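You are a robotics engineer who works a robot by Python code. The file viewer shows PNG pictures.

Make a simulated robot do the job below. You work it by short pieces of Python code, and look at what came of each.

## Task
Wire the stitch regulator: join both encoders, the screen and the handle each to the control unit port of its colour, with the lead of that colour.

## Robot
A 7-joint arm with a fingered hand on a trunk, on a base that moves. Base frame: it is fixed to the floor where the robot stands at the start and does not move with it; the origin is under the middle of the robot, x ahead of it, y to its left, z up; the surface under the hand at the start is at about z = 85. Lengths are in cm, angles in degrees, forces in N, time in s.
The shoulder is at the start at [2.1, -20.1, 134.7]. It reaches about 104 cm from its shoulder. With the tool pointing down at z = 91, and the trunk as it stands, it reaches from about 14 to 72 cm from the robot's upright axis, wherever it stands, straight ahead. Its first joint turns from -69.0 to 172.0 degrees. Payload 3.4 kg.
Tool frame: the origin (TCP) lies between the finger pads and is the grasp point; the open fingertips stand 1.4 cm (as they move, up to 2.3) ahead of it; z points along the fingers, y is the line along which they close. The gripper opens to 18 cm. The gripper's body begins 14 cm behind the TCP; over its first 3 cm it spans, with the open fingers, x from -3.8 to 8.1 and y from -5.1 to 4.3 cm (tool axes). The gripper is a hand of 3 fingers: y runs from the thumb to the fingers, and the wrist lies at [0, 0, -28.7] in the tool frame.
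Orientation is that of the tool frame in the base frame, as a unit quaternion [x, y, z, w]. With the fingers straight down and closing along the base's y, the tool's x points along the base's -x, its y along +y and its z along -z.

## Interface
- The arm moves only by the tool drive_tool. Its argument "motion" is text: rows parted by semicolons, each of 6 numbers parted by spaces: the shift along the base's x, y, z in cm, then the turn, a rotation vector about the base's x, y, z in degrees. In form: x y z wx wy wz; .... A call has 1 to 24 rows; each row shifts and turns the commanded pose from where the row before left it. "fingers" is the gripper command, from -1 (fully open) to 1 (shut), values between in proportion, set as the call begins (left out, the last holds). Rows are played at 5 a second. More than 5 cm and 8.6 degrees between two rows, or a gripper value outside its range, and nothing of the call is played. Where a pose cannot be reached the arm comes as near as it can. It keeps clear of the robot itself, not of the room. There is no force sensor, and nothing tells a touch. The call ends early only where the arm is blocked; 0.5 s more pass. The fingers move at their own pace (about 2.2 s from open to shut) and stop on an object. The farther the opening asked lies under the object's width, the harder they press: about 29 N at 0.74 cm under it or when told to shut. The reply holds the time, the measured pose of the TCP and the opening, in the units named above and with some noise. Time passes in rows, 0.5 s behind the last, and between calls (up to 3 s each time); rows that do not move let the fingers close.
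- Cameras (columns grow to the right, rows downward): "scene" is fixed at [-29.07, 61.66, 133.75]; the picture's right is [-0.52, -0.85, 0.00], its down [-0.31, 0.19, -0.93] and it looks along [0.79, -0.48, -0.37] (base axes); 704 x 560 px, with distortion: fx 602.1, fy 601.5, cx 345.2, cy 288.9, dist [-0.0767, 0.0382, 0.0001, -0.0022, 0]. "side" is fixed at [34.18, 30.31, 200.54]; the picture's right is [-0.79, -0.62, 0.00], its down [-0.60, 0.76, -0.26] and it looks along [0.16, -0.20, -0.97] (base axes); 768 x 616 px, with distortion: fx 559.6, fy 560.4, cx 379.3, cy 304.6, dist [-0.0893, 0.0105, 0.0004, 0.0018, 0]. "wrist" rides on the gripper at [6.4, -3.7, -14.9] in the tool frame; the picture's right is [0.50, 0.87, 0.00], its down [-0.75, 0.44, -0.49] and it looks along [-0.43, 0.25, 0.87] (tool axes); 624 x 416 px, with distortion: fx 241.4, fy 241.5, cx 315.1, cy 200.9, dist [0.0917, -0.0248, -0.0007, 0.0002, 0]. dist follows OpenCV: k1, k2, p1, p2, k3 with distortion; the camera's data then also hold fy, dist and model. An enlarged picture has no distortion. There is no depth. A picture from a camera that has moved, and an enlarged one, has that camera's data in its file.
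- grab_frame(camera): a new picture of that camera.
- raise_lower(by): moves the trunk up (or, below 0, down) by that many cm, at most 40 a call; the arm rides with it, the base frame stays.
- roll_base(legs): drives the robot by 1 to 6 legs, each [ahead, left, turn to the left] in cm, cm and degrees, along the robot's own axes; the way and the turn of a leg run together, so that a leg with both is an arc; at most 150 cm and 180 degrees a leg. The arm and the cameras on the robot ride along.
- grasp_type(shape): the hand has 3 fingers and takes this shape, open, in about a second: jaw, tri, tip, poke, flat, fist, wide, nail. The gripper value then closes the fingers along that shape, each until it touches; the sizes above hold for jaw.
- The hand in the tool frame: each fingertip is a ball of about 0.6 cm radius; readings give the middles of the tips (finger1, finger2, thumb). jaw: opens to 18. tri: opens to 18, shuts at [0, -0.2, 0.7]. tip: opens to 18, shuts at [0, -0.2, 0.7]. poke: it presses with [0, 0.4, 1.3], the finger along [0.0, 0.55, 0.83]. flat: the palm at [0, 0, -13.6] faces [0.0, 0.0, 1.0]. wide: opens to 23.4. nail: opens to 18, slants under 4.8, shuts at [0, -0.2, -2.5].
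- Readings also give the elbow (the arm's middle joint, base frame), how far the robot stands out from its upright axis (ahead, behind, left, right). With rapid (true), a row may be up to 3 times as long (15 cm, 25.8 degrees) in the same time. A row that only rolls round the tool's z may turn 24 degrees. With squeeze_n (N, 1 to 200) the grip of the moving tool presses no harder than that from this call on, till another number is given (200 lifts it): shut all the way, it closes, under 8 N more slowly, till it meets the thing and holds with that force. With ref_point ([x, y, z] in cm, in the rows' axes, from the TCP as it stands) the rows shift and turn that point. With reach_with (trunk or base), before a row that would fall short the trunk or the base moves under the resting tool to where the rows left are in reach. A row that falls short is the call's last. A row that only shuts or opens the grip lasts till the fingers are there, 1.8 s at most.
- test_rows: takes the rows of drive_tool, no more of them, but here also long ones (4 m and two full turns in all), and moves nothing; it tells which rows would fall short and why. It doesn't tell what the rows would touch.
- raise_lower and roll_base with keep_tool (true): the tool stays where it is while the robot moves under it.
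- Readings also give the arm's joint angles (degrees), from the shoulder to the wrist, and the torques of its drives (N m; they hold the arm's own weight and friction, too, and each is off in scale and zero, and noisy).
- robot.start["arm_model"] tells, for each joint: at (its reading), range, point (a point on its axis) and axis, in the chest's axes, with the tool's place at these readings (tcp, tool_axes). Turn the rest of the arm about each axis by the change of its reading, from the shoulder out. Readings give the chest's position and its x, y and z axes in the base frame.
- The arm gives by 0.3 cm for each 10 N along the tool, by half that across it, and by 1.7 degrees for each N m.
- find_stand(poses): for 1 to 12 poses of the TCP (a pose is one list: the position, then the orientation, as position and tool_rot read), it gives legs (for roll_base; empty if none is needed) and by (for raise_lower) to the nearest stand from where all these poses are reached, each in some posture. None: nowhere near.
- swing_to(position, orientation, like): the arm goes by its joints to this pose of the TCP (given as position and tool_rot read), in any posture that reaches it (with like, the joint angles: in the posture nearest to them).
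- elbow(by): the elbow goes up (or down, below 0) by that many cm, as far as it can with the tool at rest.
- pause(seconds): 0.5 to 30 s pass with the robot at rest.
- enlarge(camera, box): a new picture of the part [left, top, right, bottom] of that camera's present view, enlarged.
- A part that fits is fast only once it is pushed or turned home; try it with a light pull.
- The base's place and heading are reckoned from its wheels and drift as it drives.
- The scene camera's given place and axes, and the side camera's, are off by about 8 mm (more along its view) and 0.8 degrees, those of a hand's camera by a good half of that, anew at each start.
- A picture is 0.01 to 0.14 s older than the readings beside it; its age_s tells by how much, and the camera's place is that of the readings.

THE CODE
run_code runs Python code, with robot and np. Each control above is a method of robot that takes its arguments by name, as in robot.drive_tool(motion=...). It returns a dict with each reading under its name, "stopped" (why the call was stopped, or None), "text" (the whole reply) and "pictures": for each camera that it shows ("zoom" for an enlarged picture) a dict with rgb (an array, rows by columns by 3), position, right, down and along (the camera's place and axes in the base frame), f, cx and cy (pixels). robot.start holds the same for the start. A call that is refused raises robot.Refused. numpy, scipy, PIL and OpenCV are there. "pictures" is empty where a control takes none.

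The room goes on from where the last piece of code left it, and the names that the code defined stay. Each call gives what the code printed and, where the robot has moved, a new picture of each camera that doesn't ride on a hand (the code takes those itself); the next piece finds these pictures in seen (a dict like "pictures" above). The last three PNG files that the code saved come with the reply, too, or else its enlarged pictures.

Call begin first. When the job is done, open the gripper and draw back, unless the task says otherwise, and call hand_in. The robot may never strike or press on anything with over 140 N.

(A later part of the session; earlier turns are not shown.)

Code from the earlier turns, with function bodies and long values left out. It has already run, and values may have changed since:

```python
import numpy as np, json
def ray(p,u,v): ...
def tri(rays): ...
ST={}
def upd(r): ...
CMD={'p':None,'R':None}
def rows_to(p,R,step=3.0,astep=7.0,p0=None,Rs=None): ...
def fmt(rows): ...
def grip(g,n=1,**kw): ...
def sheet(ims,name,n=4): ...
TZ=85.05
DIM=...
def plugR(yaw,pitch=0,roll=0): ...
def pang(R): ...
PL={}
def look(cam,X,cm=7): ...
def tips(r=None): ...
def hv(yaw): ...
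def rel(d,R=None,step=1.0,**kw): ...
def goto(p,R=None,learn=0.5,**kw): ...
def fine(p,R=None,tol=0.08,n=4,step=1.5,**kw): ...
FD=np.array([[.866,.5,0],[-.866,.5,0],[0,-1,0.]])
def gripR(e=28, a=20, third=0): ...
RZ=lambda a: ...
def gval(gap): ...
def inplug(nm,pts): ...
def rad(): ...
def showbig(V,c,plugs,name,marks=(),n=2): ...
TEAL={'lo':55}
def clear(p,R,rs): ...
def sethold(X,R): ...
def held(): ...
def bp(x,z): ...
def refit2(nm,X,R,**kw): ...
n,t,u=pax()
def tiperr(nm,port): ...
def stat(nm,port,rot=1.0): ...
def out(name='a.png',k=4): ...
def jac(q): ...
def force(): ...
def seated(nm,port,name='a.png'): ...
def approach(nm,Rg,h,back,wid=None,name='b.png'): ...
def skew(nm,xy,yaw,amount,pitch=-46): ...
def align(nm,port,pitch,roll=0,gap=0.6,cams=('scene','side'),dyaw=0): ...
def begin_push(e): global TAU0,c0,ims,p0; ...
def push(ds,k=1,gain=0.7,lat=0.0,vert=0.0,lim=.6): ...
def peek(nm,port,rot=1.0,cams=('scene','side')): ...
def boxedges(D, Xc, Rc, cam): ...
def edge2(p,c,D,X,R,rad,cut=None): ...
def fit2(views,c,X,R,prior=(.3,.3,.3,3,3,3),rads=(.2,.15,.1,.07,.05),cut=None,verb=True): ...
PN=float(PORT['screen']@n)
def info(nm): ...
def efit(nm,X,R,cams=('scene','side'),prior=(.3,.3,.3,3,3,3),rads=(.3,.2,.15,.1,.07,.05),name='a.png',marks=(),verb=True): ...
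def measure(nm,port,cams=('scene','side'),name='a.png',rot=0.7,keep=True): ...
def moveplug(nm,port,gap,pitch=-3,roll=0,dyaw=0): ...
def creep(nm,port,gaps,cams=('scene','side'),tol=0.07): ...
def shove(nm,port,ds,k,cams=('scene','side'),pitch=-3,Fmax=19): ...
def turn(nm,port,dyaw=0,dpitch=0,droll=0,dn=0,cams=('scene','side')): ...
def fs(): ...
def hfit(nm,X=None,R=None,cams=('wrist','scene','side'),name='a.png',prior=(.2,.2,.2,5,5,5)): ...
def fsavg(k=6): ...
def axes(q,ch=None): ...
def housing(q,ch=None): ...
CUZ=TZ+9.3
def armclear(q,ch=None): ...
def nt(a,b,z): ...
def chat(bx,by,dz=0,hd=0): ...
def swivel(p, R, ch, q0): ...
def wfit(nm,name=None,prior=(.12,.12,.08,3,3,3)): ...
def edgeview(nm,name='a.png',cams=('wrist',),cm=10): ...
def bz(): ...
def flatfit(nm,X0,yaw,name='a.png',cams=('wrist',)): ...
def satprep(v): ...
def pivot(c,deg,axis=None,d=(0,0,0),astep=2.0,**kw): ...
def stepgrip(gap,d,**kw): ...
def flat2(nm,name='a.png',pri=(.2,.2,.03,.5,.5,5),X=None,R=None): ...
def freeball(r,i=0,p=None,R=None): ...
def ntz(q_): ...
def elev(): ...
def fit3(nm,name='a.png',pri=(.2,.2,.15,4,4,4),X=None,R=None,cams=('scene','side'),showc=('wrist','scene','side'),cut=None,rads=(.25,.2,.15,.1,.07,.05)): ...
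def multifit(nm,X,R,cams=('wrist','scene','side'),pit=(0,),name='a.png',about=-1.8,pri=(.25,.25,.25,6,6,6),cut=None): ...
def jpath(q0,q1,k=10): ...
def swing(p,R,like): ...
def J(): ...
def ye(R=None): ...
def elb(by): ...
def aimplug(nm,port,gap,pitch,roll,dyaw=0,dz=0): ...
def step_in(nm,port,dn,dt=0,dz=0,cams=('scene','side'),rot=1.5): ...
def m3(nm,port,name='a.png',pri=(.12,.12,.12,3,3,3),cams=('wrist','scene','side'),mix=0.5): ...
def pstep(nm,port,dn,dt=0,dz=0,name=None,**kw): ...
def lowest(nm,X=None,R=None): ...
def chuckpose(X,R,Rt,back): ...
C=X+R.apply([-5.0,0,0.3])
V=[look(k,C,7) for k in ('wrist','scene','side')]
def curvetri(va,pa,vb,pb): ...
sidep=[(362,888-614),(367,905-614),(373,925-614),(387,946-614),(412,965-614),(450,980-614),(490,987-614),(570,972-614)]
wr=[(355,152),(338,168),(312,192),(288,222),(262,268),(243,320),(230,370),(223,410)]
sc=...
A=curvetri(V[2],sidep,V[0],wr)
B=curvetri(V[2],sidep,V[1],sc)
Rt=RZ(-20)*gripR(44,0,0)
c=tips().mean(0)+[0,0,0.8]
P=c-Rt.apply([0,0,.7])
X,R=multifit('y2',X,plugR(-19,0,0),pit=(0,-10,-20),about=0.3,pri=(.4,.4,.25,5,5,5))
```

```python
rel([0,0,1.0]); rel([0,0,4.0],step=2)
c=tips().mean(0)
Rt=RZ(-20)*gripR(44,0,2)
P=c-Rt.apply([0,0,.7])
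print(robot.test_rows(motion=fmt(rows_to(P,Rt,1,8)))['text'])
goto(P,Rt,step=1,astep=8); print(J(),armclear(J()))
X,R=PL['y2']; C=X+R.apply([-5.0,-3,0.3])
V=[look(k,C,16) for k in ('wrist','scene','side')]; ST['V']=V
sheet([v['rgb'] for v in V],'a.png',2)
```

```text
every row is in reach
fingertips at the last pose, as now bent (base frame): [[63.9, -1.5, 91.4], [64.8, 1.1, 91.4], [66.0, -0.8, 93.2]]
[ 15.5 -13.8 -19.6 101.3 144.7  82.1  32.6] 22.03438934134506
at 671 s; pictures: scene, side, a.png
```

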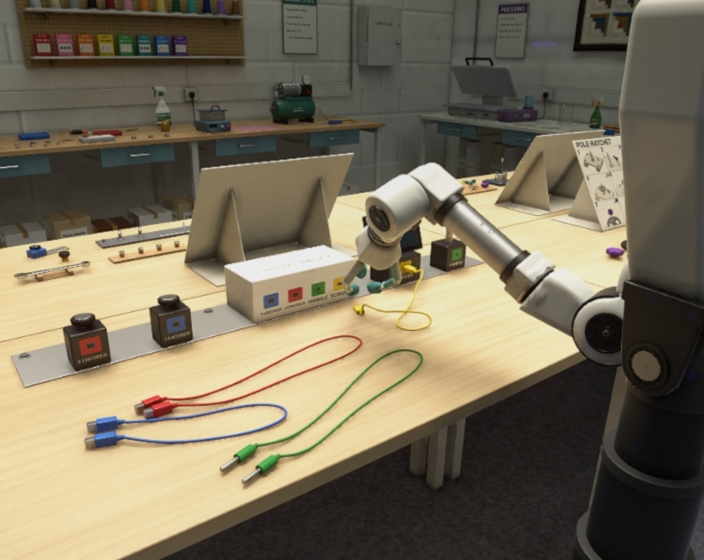

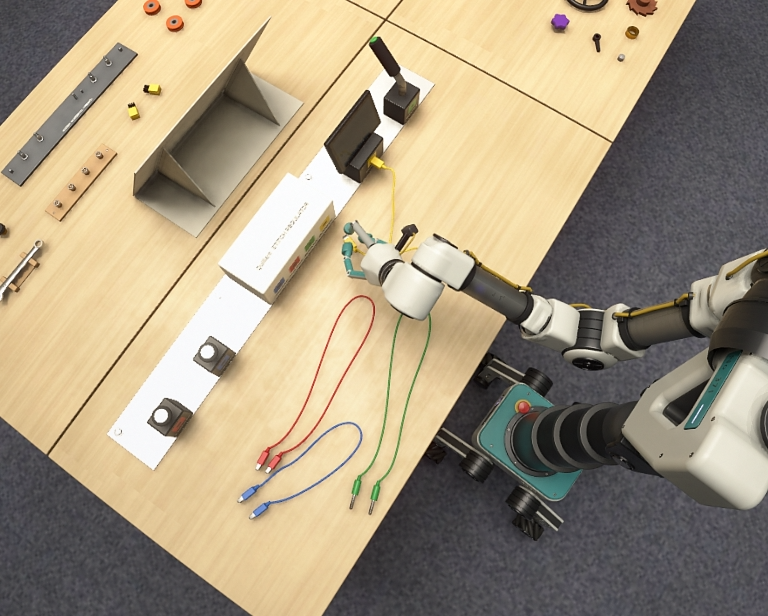

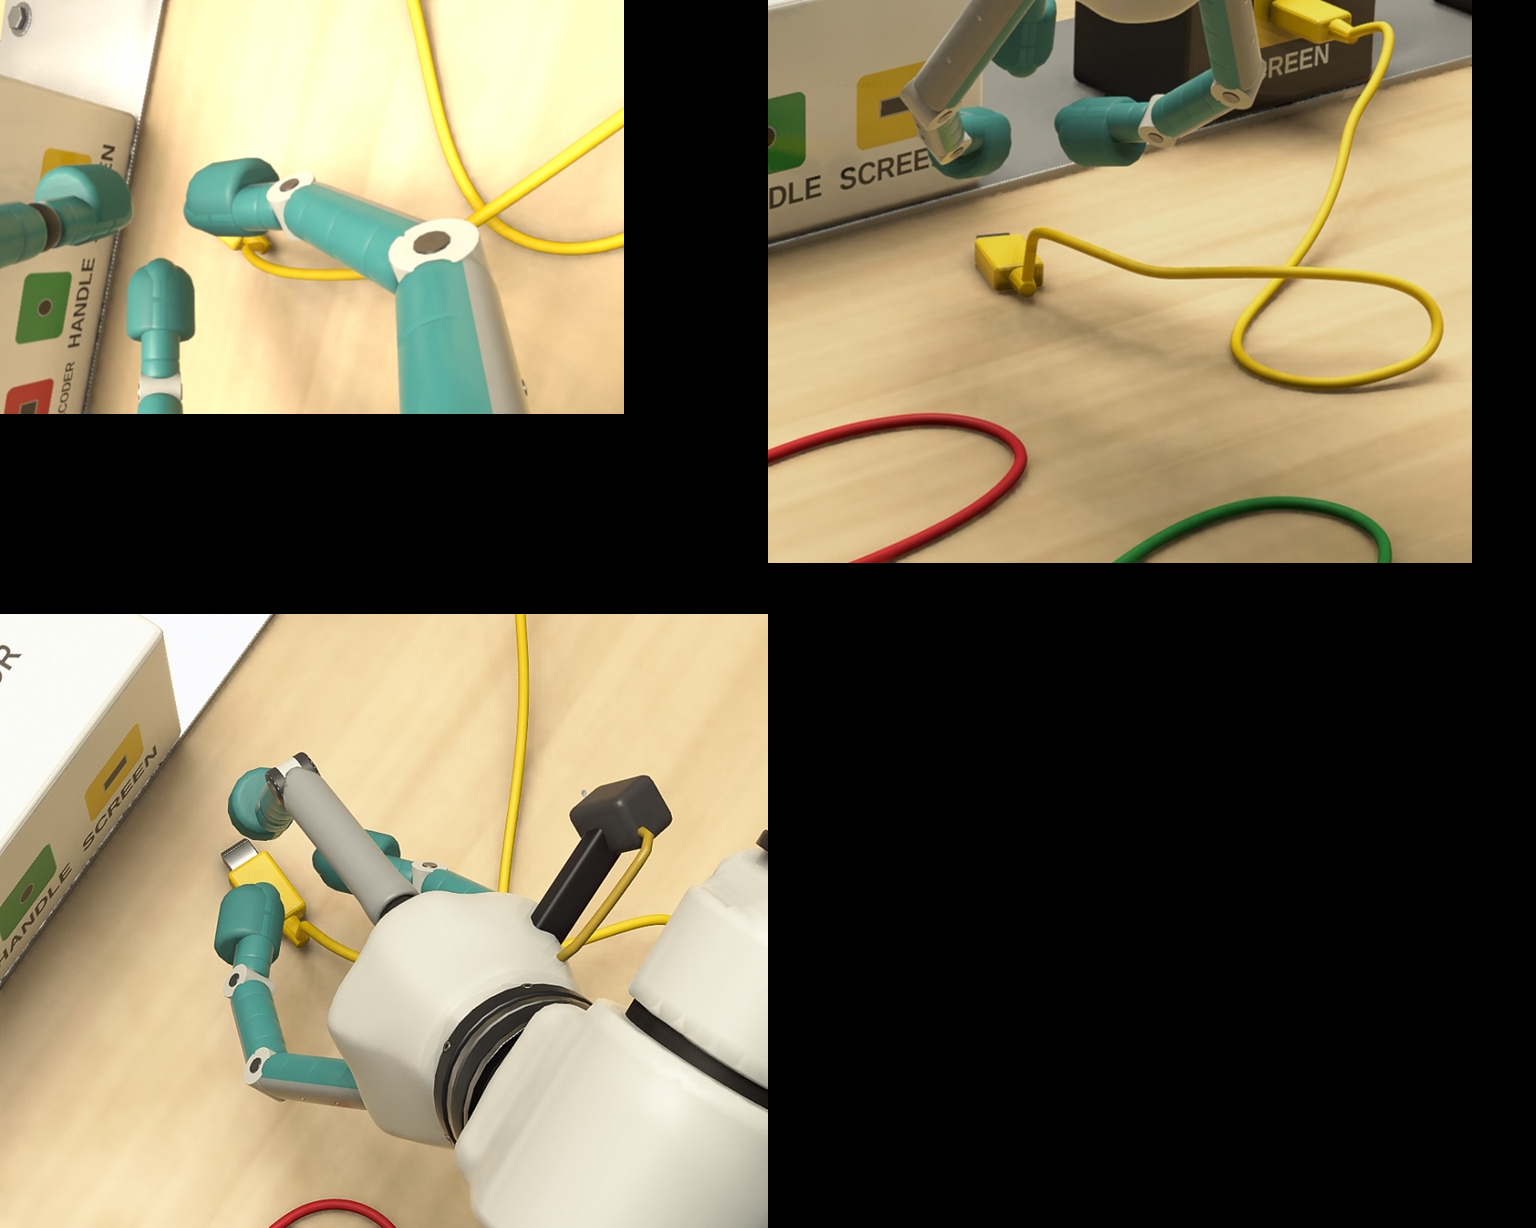

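```python
def lowpose(M,Rt,r,third=2):
    # TCP such that the midpoint of the two balls other than `third` is at M
    return np.array(M)-Rt.apply(-0.5*r*FD[third]+[0,0,.7])
for yaw in (-18,-10,-5,0,5):
    out_=[]
    for e in (35,40,44,48,52,56):
        Rt=RZ(yaw)*gripR(e,0,2); P=lowpose(nt(PN-4.3,-8,TZ+.6),Rt,1.13)
        tx=robot.test_rows(motion=fmt(rows_to(P,Rt,1000,1000)))['text']
        out_.append('every row is in reach' in tx)
    print(yaw,out_)
print(robot.start['arm_model'] if False else [j['range'] for j in robot.start['arm_model']['joints']] if 'joints' in robot.start['arm_model'] else robot.start['arm_model'])
```

```text
-18 [True, True, True, True, True, True]
-10 [True, True, True, True, True, True]
-5 [True, True, True, True, True, True]
0 [True, True, True, True, True, True]
5 [False, False, False, True, True, True]
{'at': [-18.27, 118.61, 12.84, 101.21, -64.79, 77.85, 106.49], 'range': [[-66.0, 170.0], [-23.0, 147.0], [-147.0, 147.0], [2.0, 144.0], [-164.0, 164.0], [-115.0, 115.0], [-172.0, 172.0]], 'point': [[1.74, -11.83, 0.13], [1.74, -19.32, 0.17], [3.47, -29.43, 5.48], [10.66, -52.66, 17.49], [22.42, -52.24, 16.52], [43.24, -39.27, 11.45], [43.28, -39.33, 5.95]], 'axis': [[0.0, -1.0, 0.0057], [-0.9502, 0.0018, 0.3117], [0.1492, -0.8753, 0.46], [0.0557, 0.4719, 0.8799], [0.9394, 0.2738, -0.2063], [-0.2823, 0.9592, -0.0126], [0.0076, -0.0109, -0.9999]], 'slides': [False, False, False, False, False, False, False], 'tcp': [43.45, -39.58, -17.27], 'tool_axes': [[-1.0, 0.0014, -0.0076], [0.0015, 0.9999, -0.0109], [0.0076, -0.0109, -0.9999]]}
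at 671 s; pictures: scene, side
```

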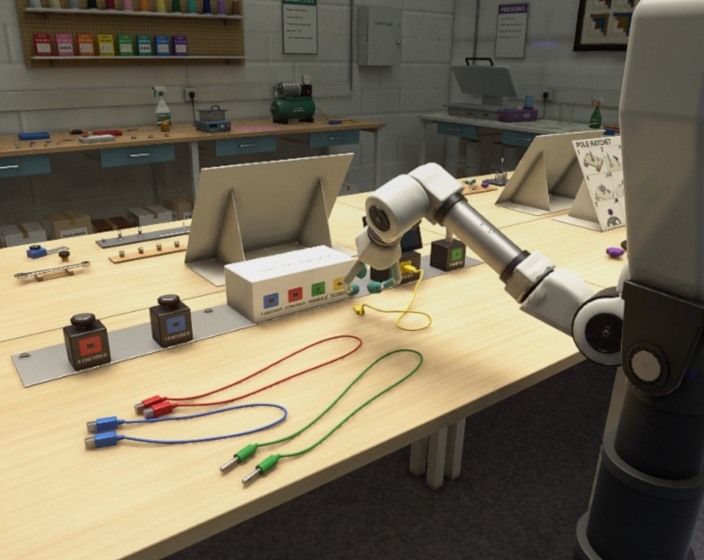

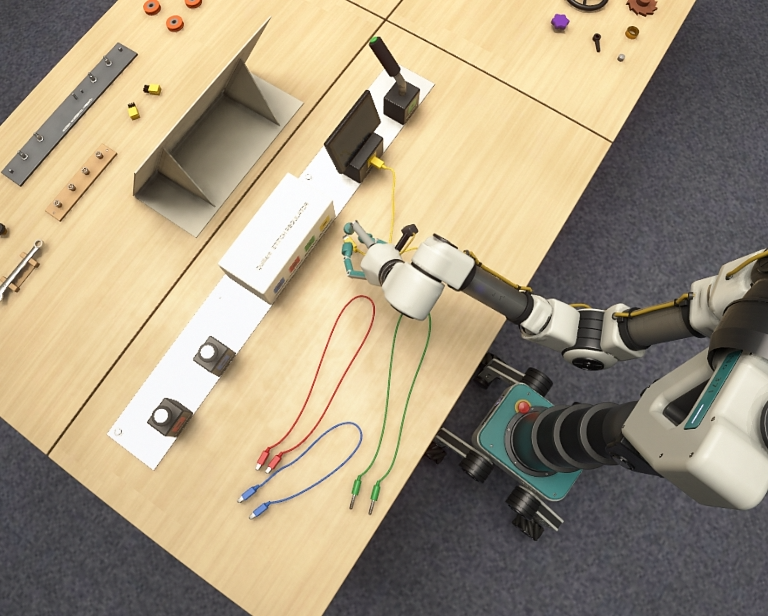

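```python
grip(gval(1.15),3)
X,R=PL['y2']; R=plugR(-18.3,0,0); X=np.r_[X[:2],TZ+.455]; PL['y2']=(X,R)
Rt=RZ(-18.3)*gripR(52,0,2)
M=X+R.apply([-3.65,0,0]); M[2]=TZ+.6
P=lowpose(M,Rt,1.17)
goto(P+[0,0,4],Rt,step=1.5,astep=4); fine(P+[0,0,1.5],n=2,step=.6); print(J(),fs())
X,R=multifit('y2',X,R,pit=(0,),pri=(.3,.3,.2,4,3,3))
print(tips()[:,2]-TZ)
```

```text
gap 1.13 tips [[1.03, 0.64, 0.72], [-1.02, 0.59, 0.93], [-0.02, -1.33, 0.73]] pos [64.49, -0.48, 92.53]
fine: err [ 0.044 -0.015  0.008] bias [-0.259 -0.172 -0.015] iters 1
[ 17.2 -13.8 -15.1  95.5 151.2  82.4  29.6] r [1.21 1.18 1.33] s [ 0.04 -0.   -0.02] z [0.72 0.93 0.73] gap 1.16
0 [-4.97 -7.44 -8.79] [-17.7   0.2  -3.9] 126
tips in plug [[-3.61, -1.11, 1.49], [-3.43, 0.95, 1.49], [-2.04, -0.15, 2.75]] tool z in plug [ 0.612  0.051 -0.789]
[2.056 1.926 3.263]
at 675 s; pictures: scene, side, a.png
```

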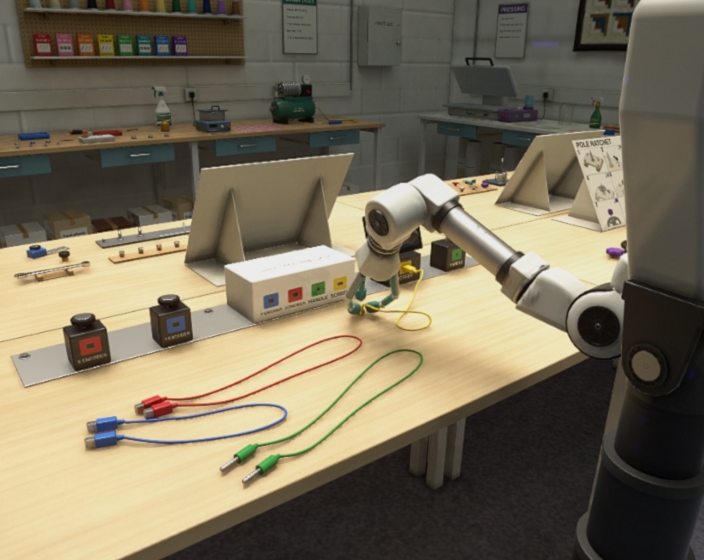

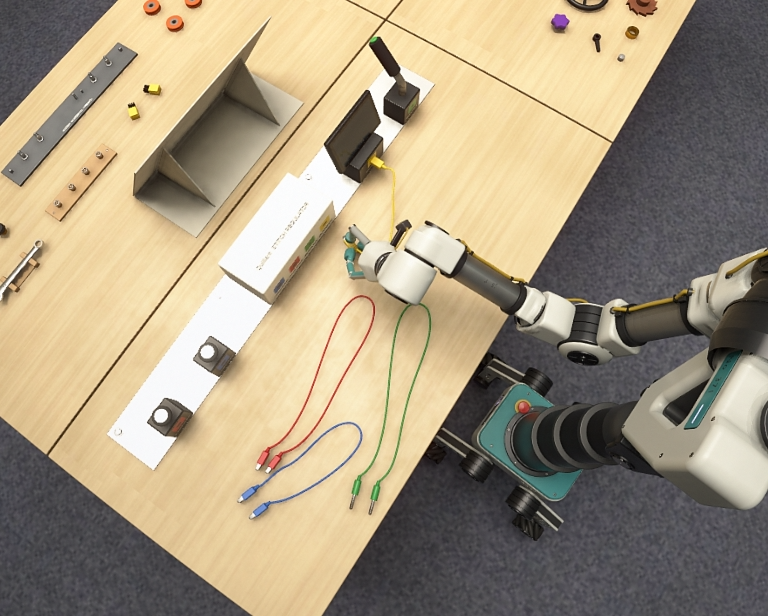

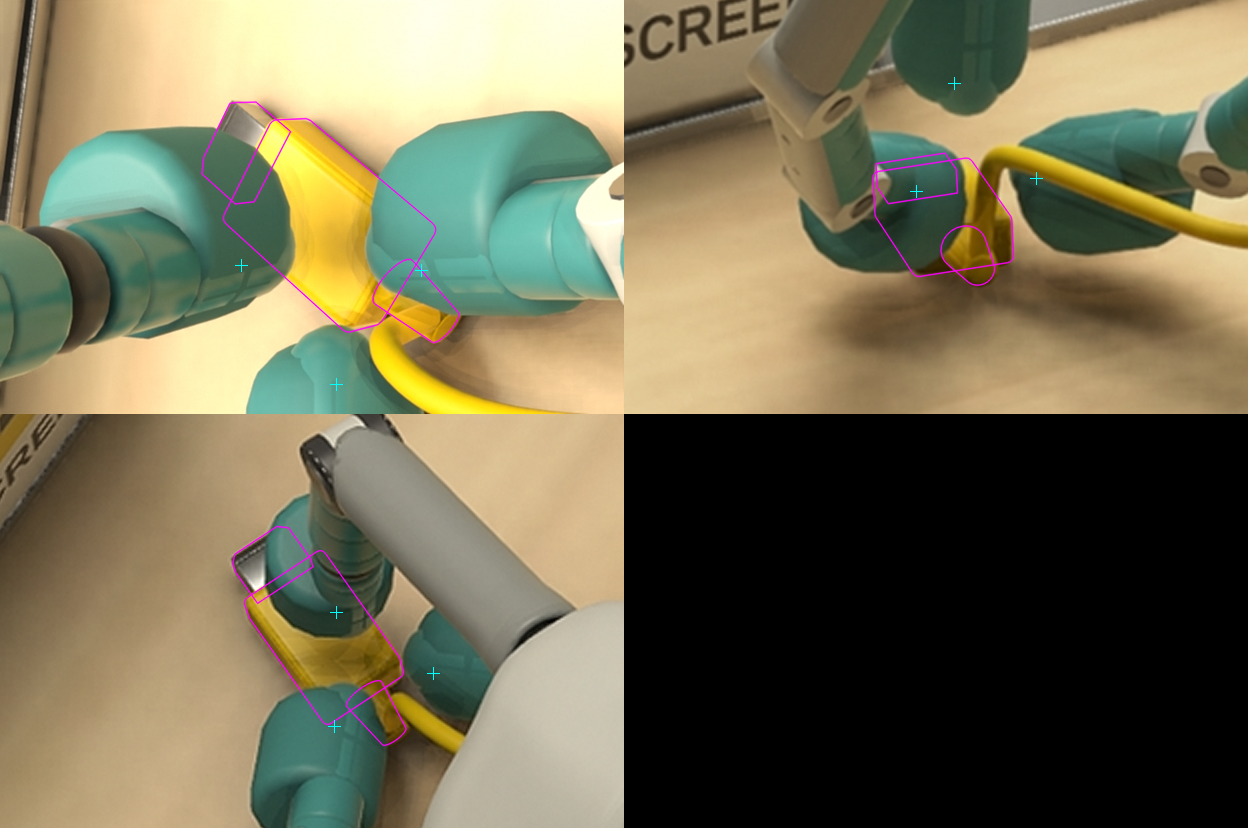

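```python
def wfit(nm,X=None,R=None,pri=(.2,.2,.05,2,3,3),name='a.png',cams=('wrist',),showc=('wrist','scene','side'),cut=None):
    if X is None: X,R=PL[nm]
    TEAL['lo']=74 if nm[0]=='g' else 55
    V={k:satprep(look(k,X-R.apply([1.3,0,0]),6)) for k in set(cams)|set(showc if name else ())}; ST['V']=[V[k] for k in cams]
    X,R=fit2(ST['V'],nm[0],X,R,prior=pri,rads=(.25,.2,.15,.1,.07,.05),cut=cut,verb=False); PL[nm]=(X,R)
    print('front',ntz(X)+[0,0,CUZ-TZ],'ypr',pang(R).round(1),'n',[len(v['_E']) for v in ST['V']],'| balls',inplug(nm,tips()).round(2).tolist(),'h',(tips()[:,2]-TZ).round(2))
    if name: showbig([V[k] for k in showc],nm[0],[(X,R)],name,marks=tips())
    return X,R
R=plugR(-18,0,0); X=np.r_[X[:2],TZ+.455]
P=P+R.apply([-.1,.08,0])
fine(P+[0,0,.6],n=1,step=.3); wfit('y2',X,R,pri=(.2,.2,.03,.5,.5,3),name=None)
fine(P+[0,0,.12],n=1,step=.2); wfit('y2',X,R,pri=(.2,.2,.03,.5,.5,3)); print(fs())
```

```text
fine: err [-0.105  0.018 -0.052] bias [-0.207 -0.181  0.011] iters 0
front [-4.83 -7.42  0.44] ypr [-15.8  -0.2  -0.3] n [65] | balls [[-4.02, -0.88, 0.63], [-3.77, 1.17, 0.51], [-2.43, 0.1, 1.85]] h [1.1  0.97 2.3 ]
fine: err [-0.065  0.018  0.058] bias [-0.174 -0.19  -0.018] iters 0
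front [-4.91 -7.21  0.43] ypr [-15.9  -0.4  -0.1] n [64] | balls [[-3.83, -1.04, 0.26], [-3.58, 1.0, 0.14], [-2.24, -0.06, 1.48]] h [0.72 0.6  1.93]
r [1.21 1.18 1.33] s [ 0.04 -0.   -0.02] z [0.72 0.93 0.73] gap 1.16
at 677 s; pictures: scene, side, a.png
```

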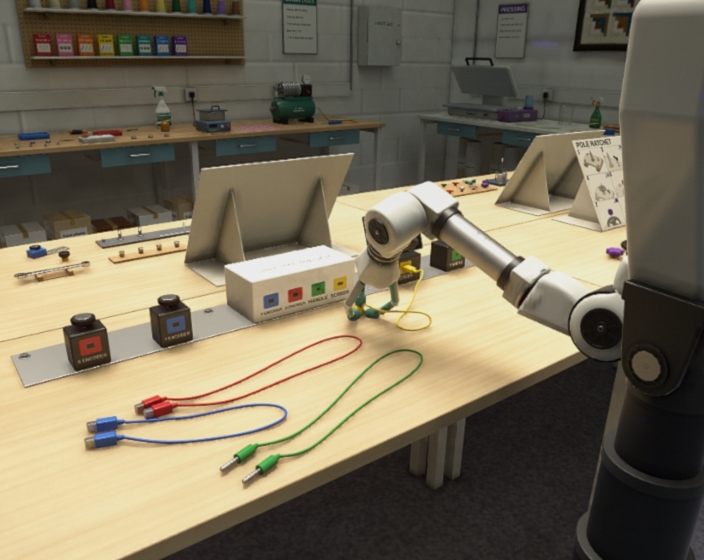

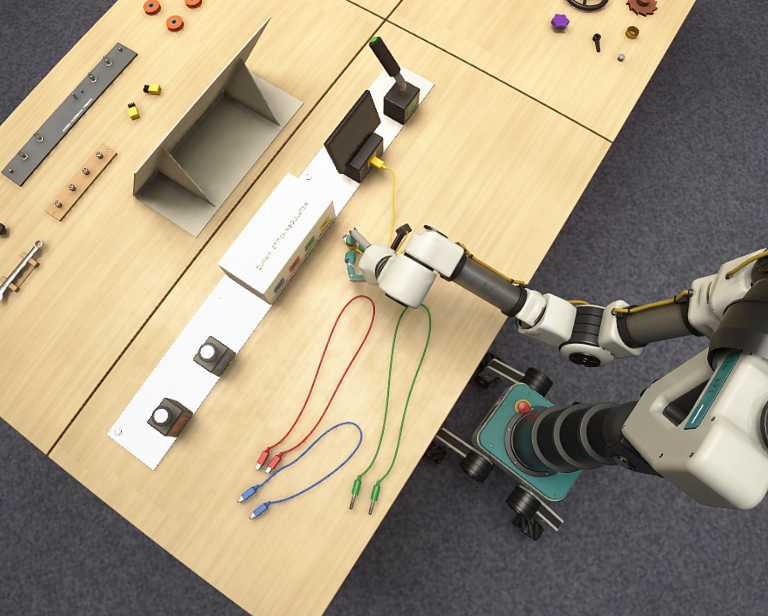

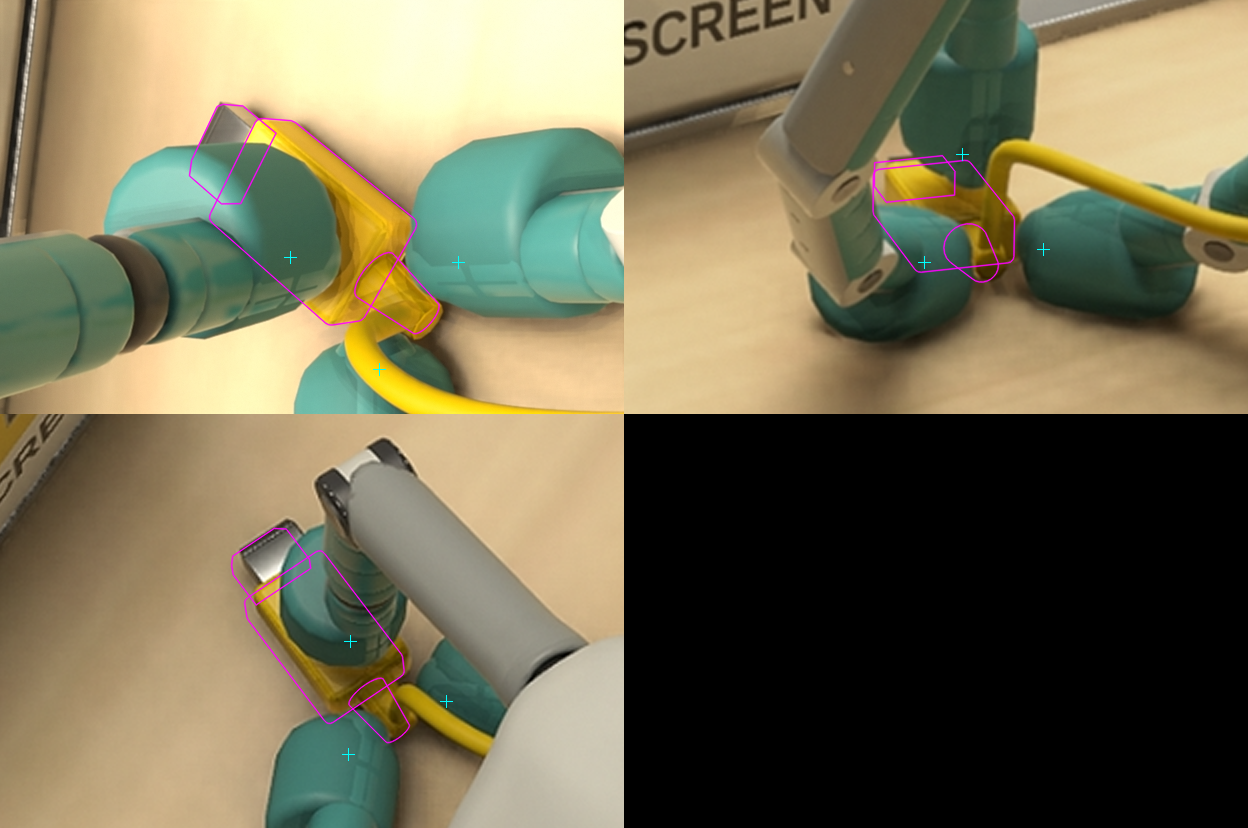

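```python
X,R=PL['y2']
rel(R.apply([.4,0,0])+[0,0,-.03],step=.15); X,R=wfit('y2',X,R,pri=(.2,.2,.03,.5,.5,3),name=None)
sethold(X,R)
for i in range(3):
    X,R=held(); c=X+R.apply([-1.4,0,0])
    pivot(c,6.0,axis=u,d=hv(pang(R)[0]+3)*0.9,astep=1.5)
    X,R=held(); R=plugR(pang(R)[0],0,0); X[2]=TZ+.455
    X,R=wfit('y2',X,R,pri=(.2,.2,.03,.5,.5,4),name='a.png' if i==2 else None); sethold(X,R); print(J(),ye(ST['R']),fs())
```

```text
front [-5.01 -7.26  0.42] ypr [-16.7  -0.5  -0.2] n [65] | balls [[-3.41, -1.0, 0.25], [-3.36, 1.18, 0.32], [-1.83, 0.0, 1.47]] h [0.7  0.76 1.9 ]
front [-3.91 -7.57  0.45] ypr [-11.3  -0.2  -0.1] n [72] | balls [[-3.6, -1.12, 0.27], [-3.49, 1.02, 0.27], [-2.0, -0.04, 1.4]] h [0.73 0.73 1.85]
[ 17.4 -11.3 -14.   93.8 156.6  78.5  24.4] [-12.5  51.9] r [1.24 1.19 1.33] s [-0.01  0.05 -0.02] z [0.64 0.68 0.73] gap 1.31
front [-2.95 -7.76  0.46] ypr [-8.2 -0.1 -0.2] n [64] | balls [[-3.53, -1.12, 0.25], [-3.52, 1.02, 0.26], [-1.98, 0.02, 1.37]] h [0.72 0.73 1.84]
[ 18.3  -8.3 -13.5  93.3 163.4  77.   19.1] [-6.5 52.1] r [1.24 1.19 1.33] s [-0.01  0.05 -0.02] z [0.64 0.68 0.73] gap 1.28
front [-2.32 -7.65  0.45] ypr [-1.1 -0.1 -0.2] n [69] | balls [[-3.31, -1.18, 0.2], [-3.28, 0.96, 0.21], [-1.74, -0.06, 1.32]] h [0.66 0.67 1.78]
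[ 16.2 -14.7  -3.4  93.5 164.2  72.2   2.7] [ 0.  52.1] r [1.24 1.19 1.33] s [-0.01  0.05 -0.02] z [0.64 0.68 0.73] gap 1.32
at 682 s; pictures: scene, side, a.png
```

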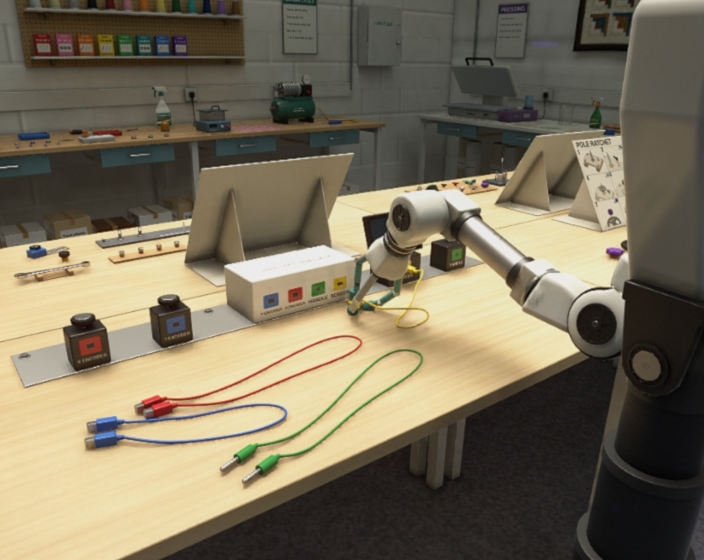

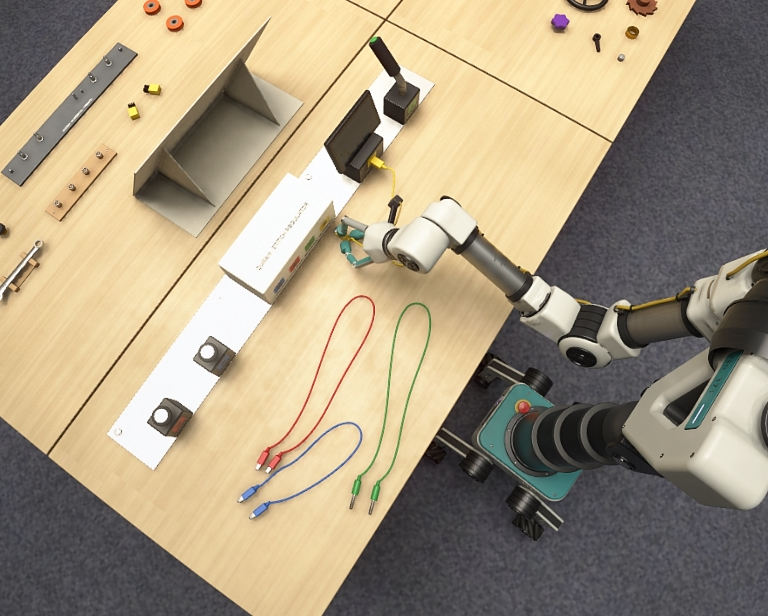

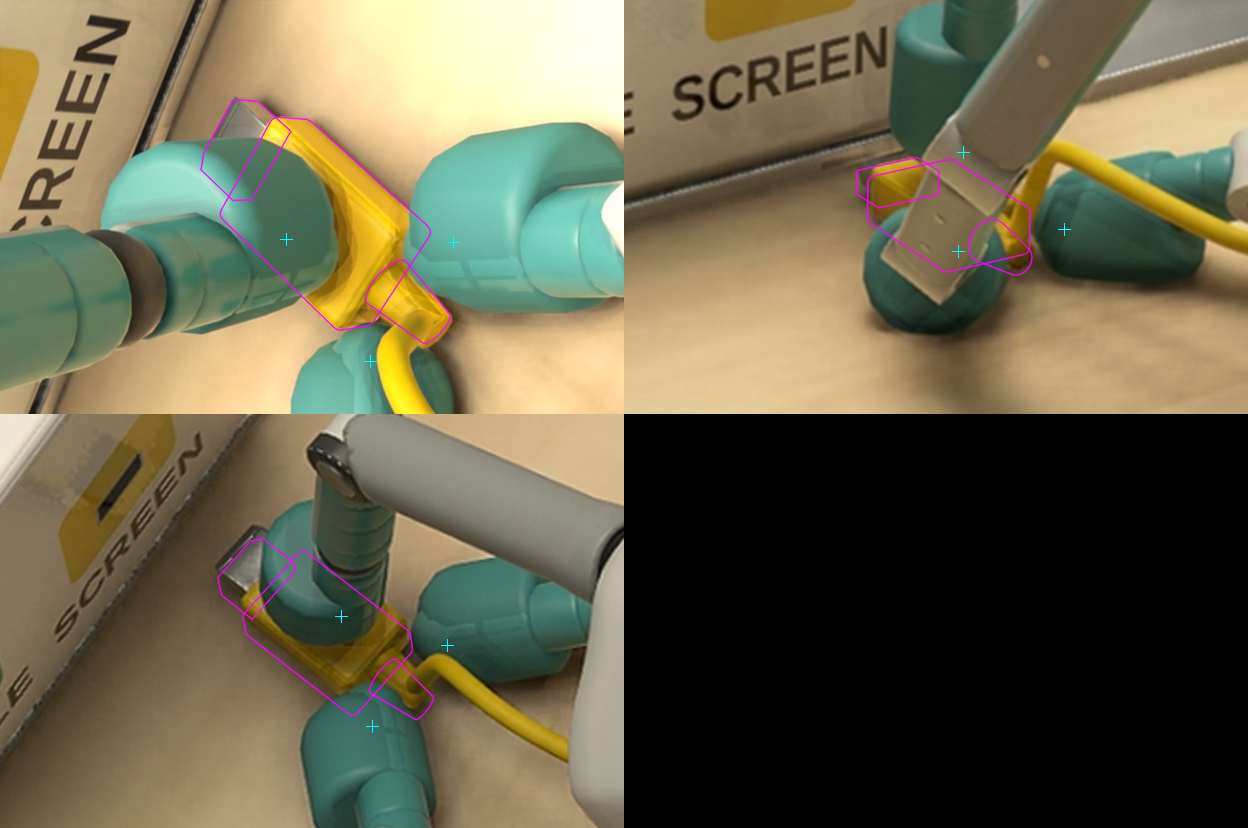

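```python
rel(-n*0.15); TAU0=np.array(ST['r']['joint torques']); z0=CMD['p'][2]
for i in range(6):
    rel([0,0,-.1]); F=force(); print(round(CMD['p'][2]-z0,2),(tips()[:,2]-TZ).round(2),'tcp',round(ST['p'][2]-TZ,2),F,fs())
    if abs(F[2])>4: break
X,R=wfit('y2',pri=(.2,.2,.3,.5,.5,4))
```

```text
-0.1 [0.82 0.74 1.94] tcp 1.7 [ 2.   0.4 -2.3] r [1.24 1.27 1.33] s [-0.01  0.06 -0.02] z [0.64 0.77 0.73] gap 1.26
-0.2 [0.7  0.6  1.77] tcp 1.53 [ 1.9  0.4 -3.5] r [1.2  1.12 1.33] s [-0.14  0.01 -0.02] z [0.67 0.75 0.73] gap 1.32
-0.3 [0.69 0.67 1.83] tcp 1.58 [ 3.9  0.8 -5.2] r [1.16 1.21 1.33] s [-0.01 -0.01 -0.02] z [0.68 0.68 0.73] gap 1.23
front [-2.3  -7.83  0.32] ypr [-0.9 -0.2 -0.4] n [65] | balls [[-3.37, -0.75, 0.36], [-3.43, 1.3, 0.35], [-1.87, 0.29, 1.51]] h [0.69 0.67 1.83]
at 684 s; pictures: scene, side, a.png
```

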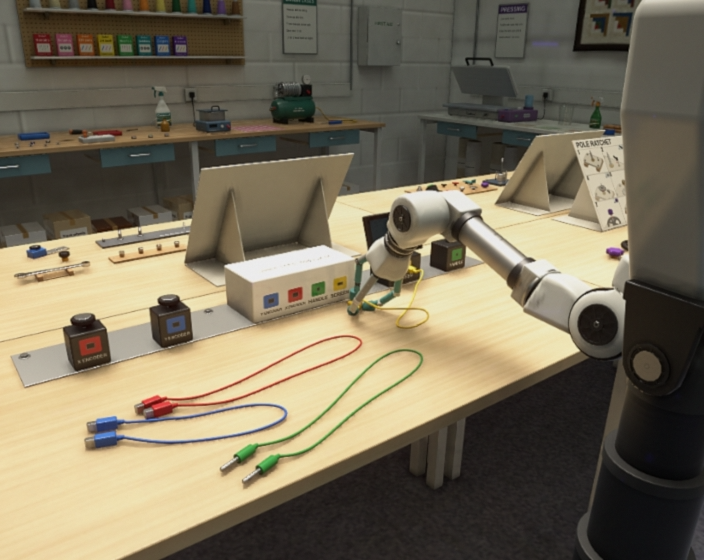

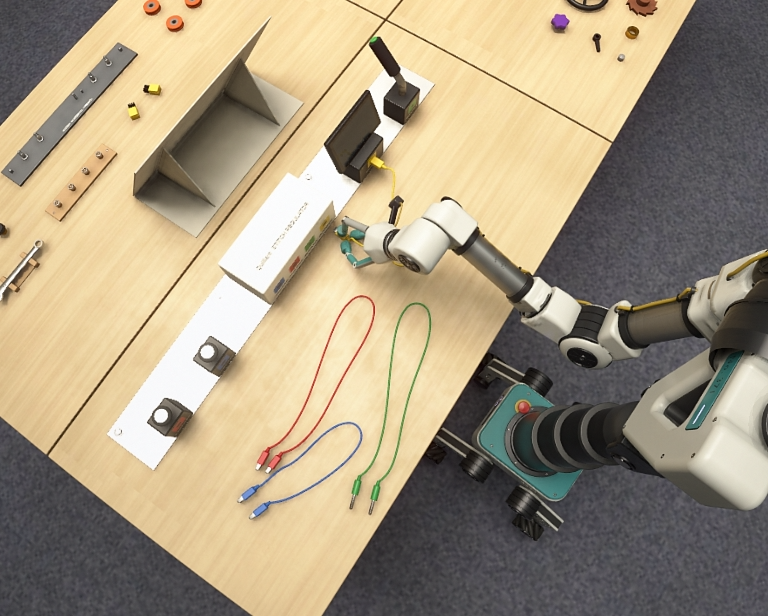

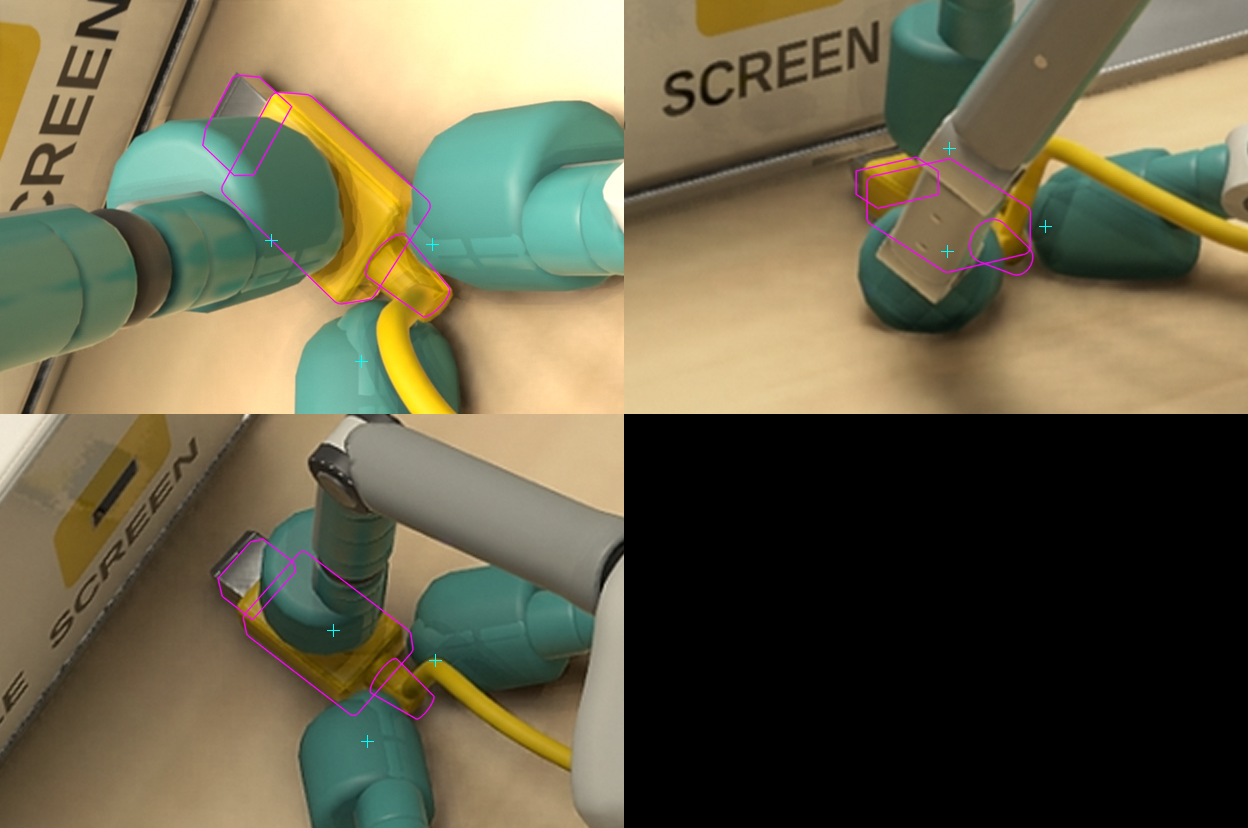

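```python
rel([0,0,.22]); X,R=wfit('y2',pri=(.2,.2,.1,.5,.5,4),name=None); sethold(X,R)
def slide(d,name=None,pri=(.2,.2,.1,1,1,4)):
    rel(d,step=.1); X,R=held(); Xp,Rp=PL['y2']; X,R=wfit('y2',(X+Xp)/2 if np.linalg.norm(d)<.25 else X,Rp,pri=pri,name=name); sethold(X,R); print('    ',force(),fs())
slide(n*.6); TAU0=np.array(ST['r']['joint torques'])
slide(n*.4)
slide(n*.2)
slide(n*.2,'a.png')
```

```text
front [-2.16 -7.79  0.43] ypr [-1.1 -0.3 -0.7] n [71] | balls [[-3.5, -0.96, 0.39], [-3.56, 1.08, 0.3], [-1.99, 0.08, 1.54]] h [0.85 0.74 1.98]
front [-1.75 -7.64  0.39] ypr [ 4.4  0.  -1. ] n [67] | balls [[-3.43, -0.83, 0.18], [-3.37, 1.39, 0.43], [-1.89, 0.23, 1.48]] h [0.58 0.79 1.86]
     [ 7.2  1.6 -4.8] r [1.32 1.18 1.33] s [-0.07  0.04 -0.02] z [0.85 0.61 0.73] gap 1.24
front [-1.32 -7.62  0.38] ypr [ 2.3 -0.1 -1.5] n [66] | balls [[-3.67, -0.71, 0.23], [-3.43, 1.24, 0.34], [-1.91, 0.12, 1.38]] h [0.64 0.69 1.76]
     [-1.6 -0.7  1.6] r [1.16 1.18 1.33] s [ 0.16  0.04 -0.02] z [0.56 0.61 0.73] gap 1.38
front [-0.98 -7.67  0.51] ypr [ 3.4  0.6 -2.1] n [65] | balls [[-3.67, -0.79, 0.28], [-3.54, 1.32, 0.44], [-2.03, 0.16, 1.45]] h [0.78 0.86 1.92]
     [ 0.7 -0.3  0.8] r [1.24 1.18 1.33] s [-0.02  0.04 -0.02] z [0.67 0.61 0.73] gap 1.28
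front [-0.88 -7.59  0.46] ypr [ 2.7  0.6 -6.6] n [79] | balls [[-3.47, -0.91, 0.19], [-3.42, 1.15, 0.27], [-1.85, -0.03, 1.42]] h [0.71 0.56 1.85]
     [ 2.5 -0.4  0.4] r [1.24 1.22 1.33] s [-0.02 -0.15 -0.02] z [0.67 0.76 0.73] gap 1.29
at 691 s; pictures: scene, side, a.png
```

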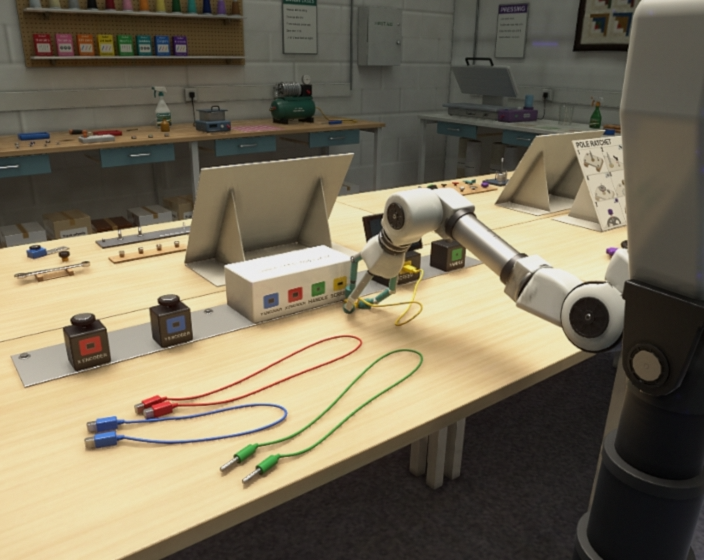

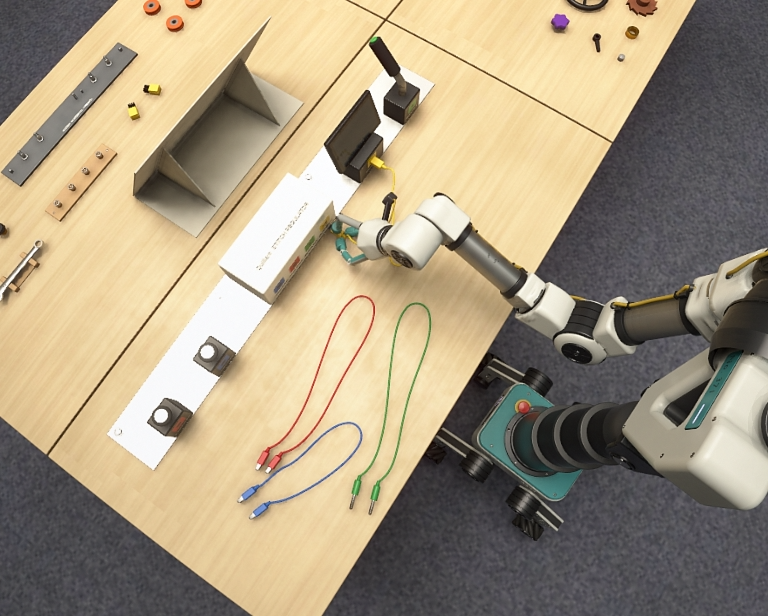

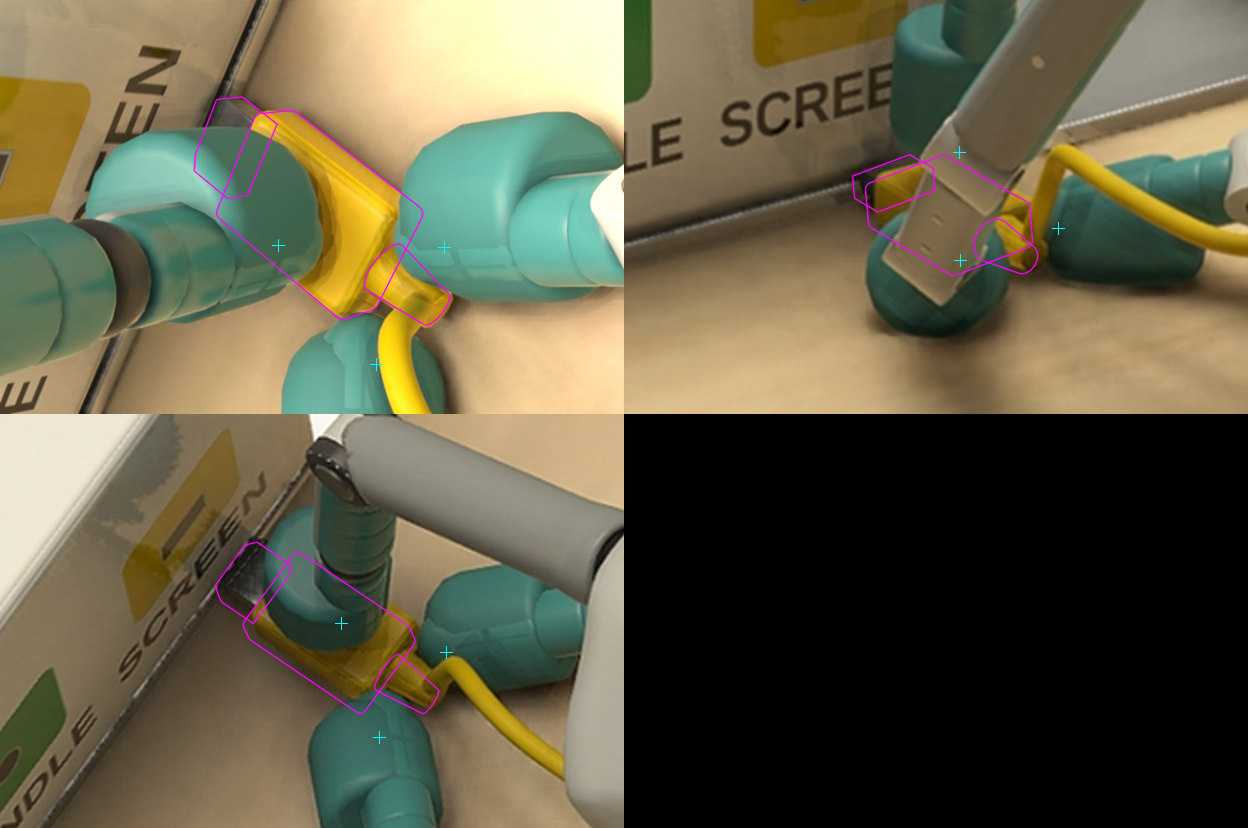

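```python
rel(n*.1)
RR=1.22
M0=CMD['p']+CMD['R'].apply(-0.5*RR*FD[2]+[0,0,.7]); e0=52.; yw=ye(CMD['R'])[0]; Rp0=plugR(4,0,0)
N0=M0-Rp0.apply([-4.4,0,.42]); X00,_=PL['y2']; NN=X00+Rp0.apply([.95,0,-.225])
RS={'e':52.,'p':0.,'pre':0.}
def rollpose(e,p,pre):
    th=np.radians((e0)-(e+p)); Rp=plugR(4,p,0); M=N0+Rp.apply([-4.4+pre,0,.42-.55*th]); Rt=RZ(yw)*gripR(e,0,2); return lowpose(M,Rt,RR),Rt
def rollto(e,p,pre=None,name='a.png',k=None):
    pre=RS['pre'] if pre is None else pre; k=k or int(max(abs(e-RS['e'])/1.5,abs(p-RS['p'])/1.0,1)); rows=[]; pp,Rr=CMD['p'],CMD['R']
    for s in np.arange(1,k+1)/k:
        P_,R_=rollpose(RS['e']+(e-RS['e'])*s,RS['p']+(p-RS['p'])*s,RS['pre']+(pre-RS['pre'])*s); rows.append(np.r_[P_-pp,(R_*Rr.inv()).as_rotvec(degrees=True)]); pp,Rr=P_,R_
    tx=robot.test_rows(motion=fmt(rows))['text']; assert 'every row is in reach' in tx,tx
    r=upd(robot.drive_tool(motion=fmt(rows))); CMD['p'],CMD['R']=pp,Rr; RS.update(e=e,p=p,pre=pre); print(r['stopped'],J(),fs(),force())
    Rp=plugR(4,p,0); return multifit('y2',NN-Rp.apply([.95,0,-.225]),Rp,pit=(0,-p),about=.95,pri=(.15,.2,.15,4,4,4),name=name,cut=PN-.3)
print(rollpose(52,0,0)[0]-CMD['p'])
X,R=rollto(46,-8)
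```

```text
[0. 0. 0.]
None [ 14.5 -14.3  -4.2  93.2 163.3  64.6   4. ] r [1.39 1.29 1.33] s [ 0.02  0.01 -0.02] z [0.68 0.7  0.73] gap 1.37 [-3.9 -0.9  5.9]
0 [-0.98 -7.71 -8.64] [ 5.  -1.7  4.6] 111
8 [-0.99 -7.71 -8.63] [ 5.1 -1.5  4.7] 112
tips in plug [[-3.31, -0.67, 0.14], [-3.02, 1.61, -0.01], [-1.73, 0.5, 1.46]] tool z in plug [ 0.706 -0.129 -0.696]
at 693 s; pictures: scene, side, a.png
```

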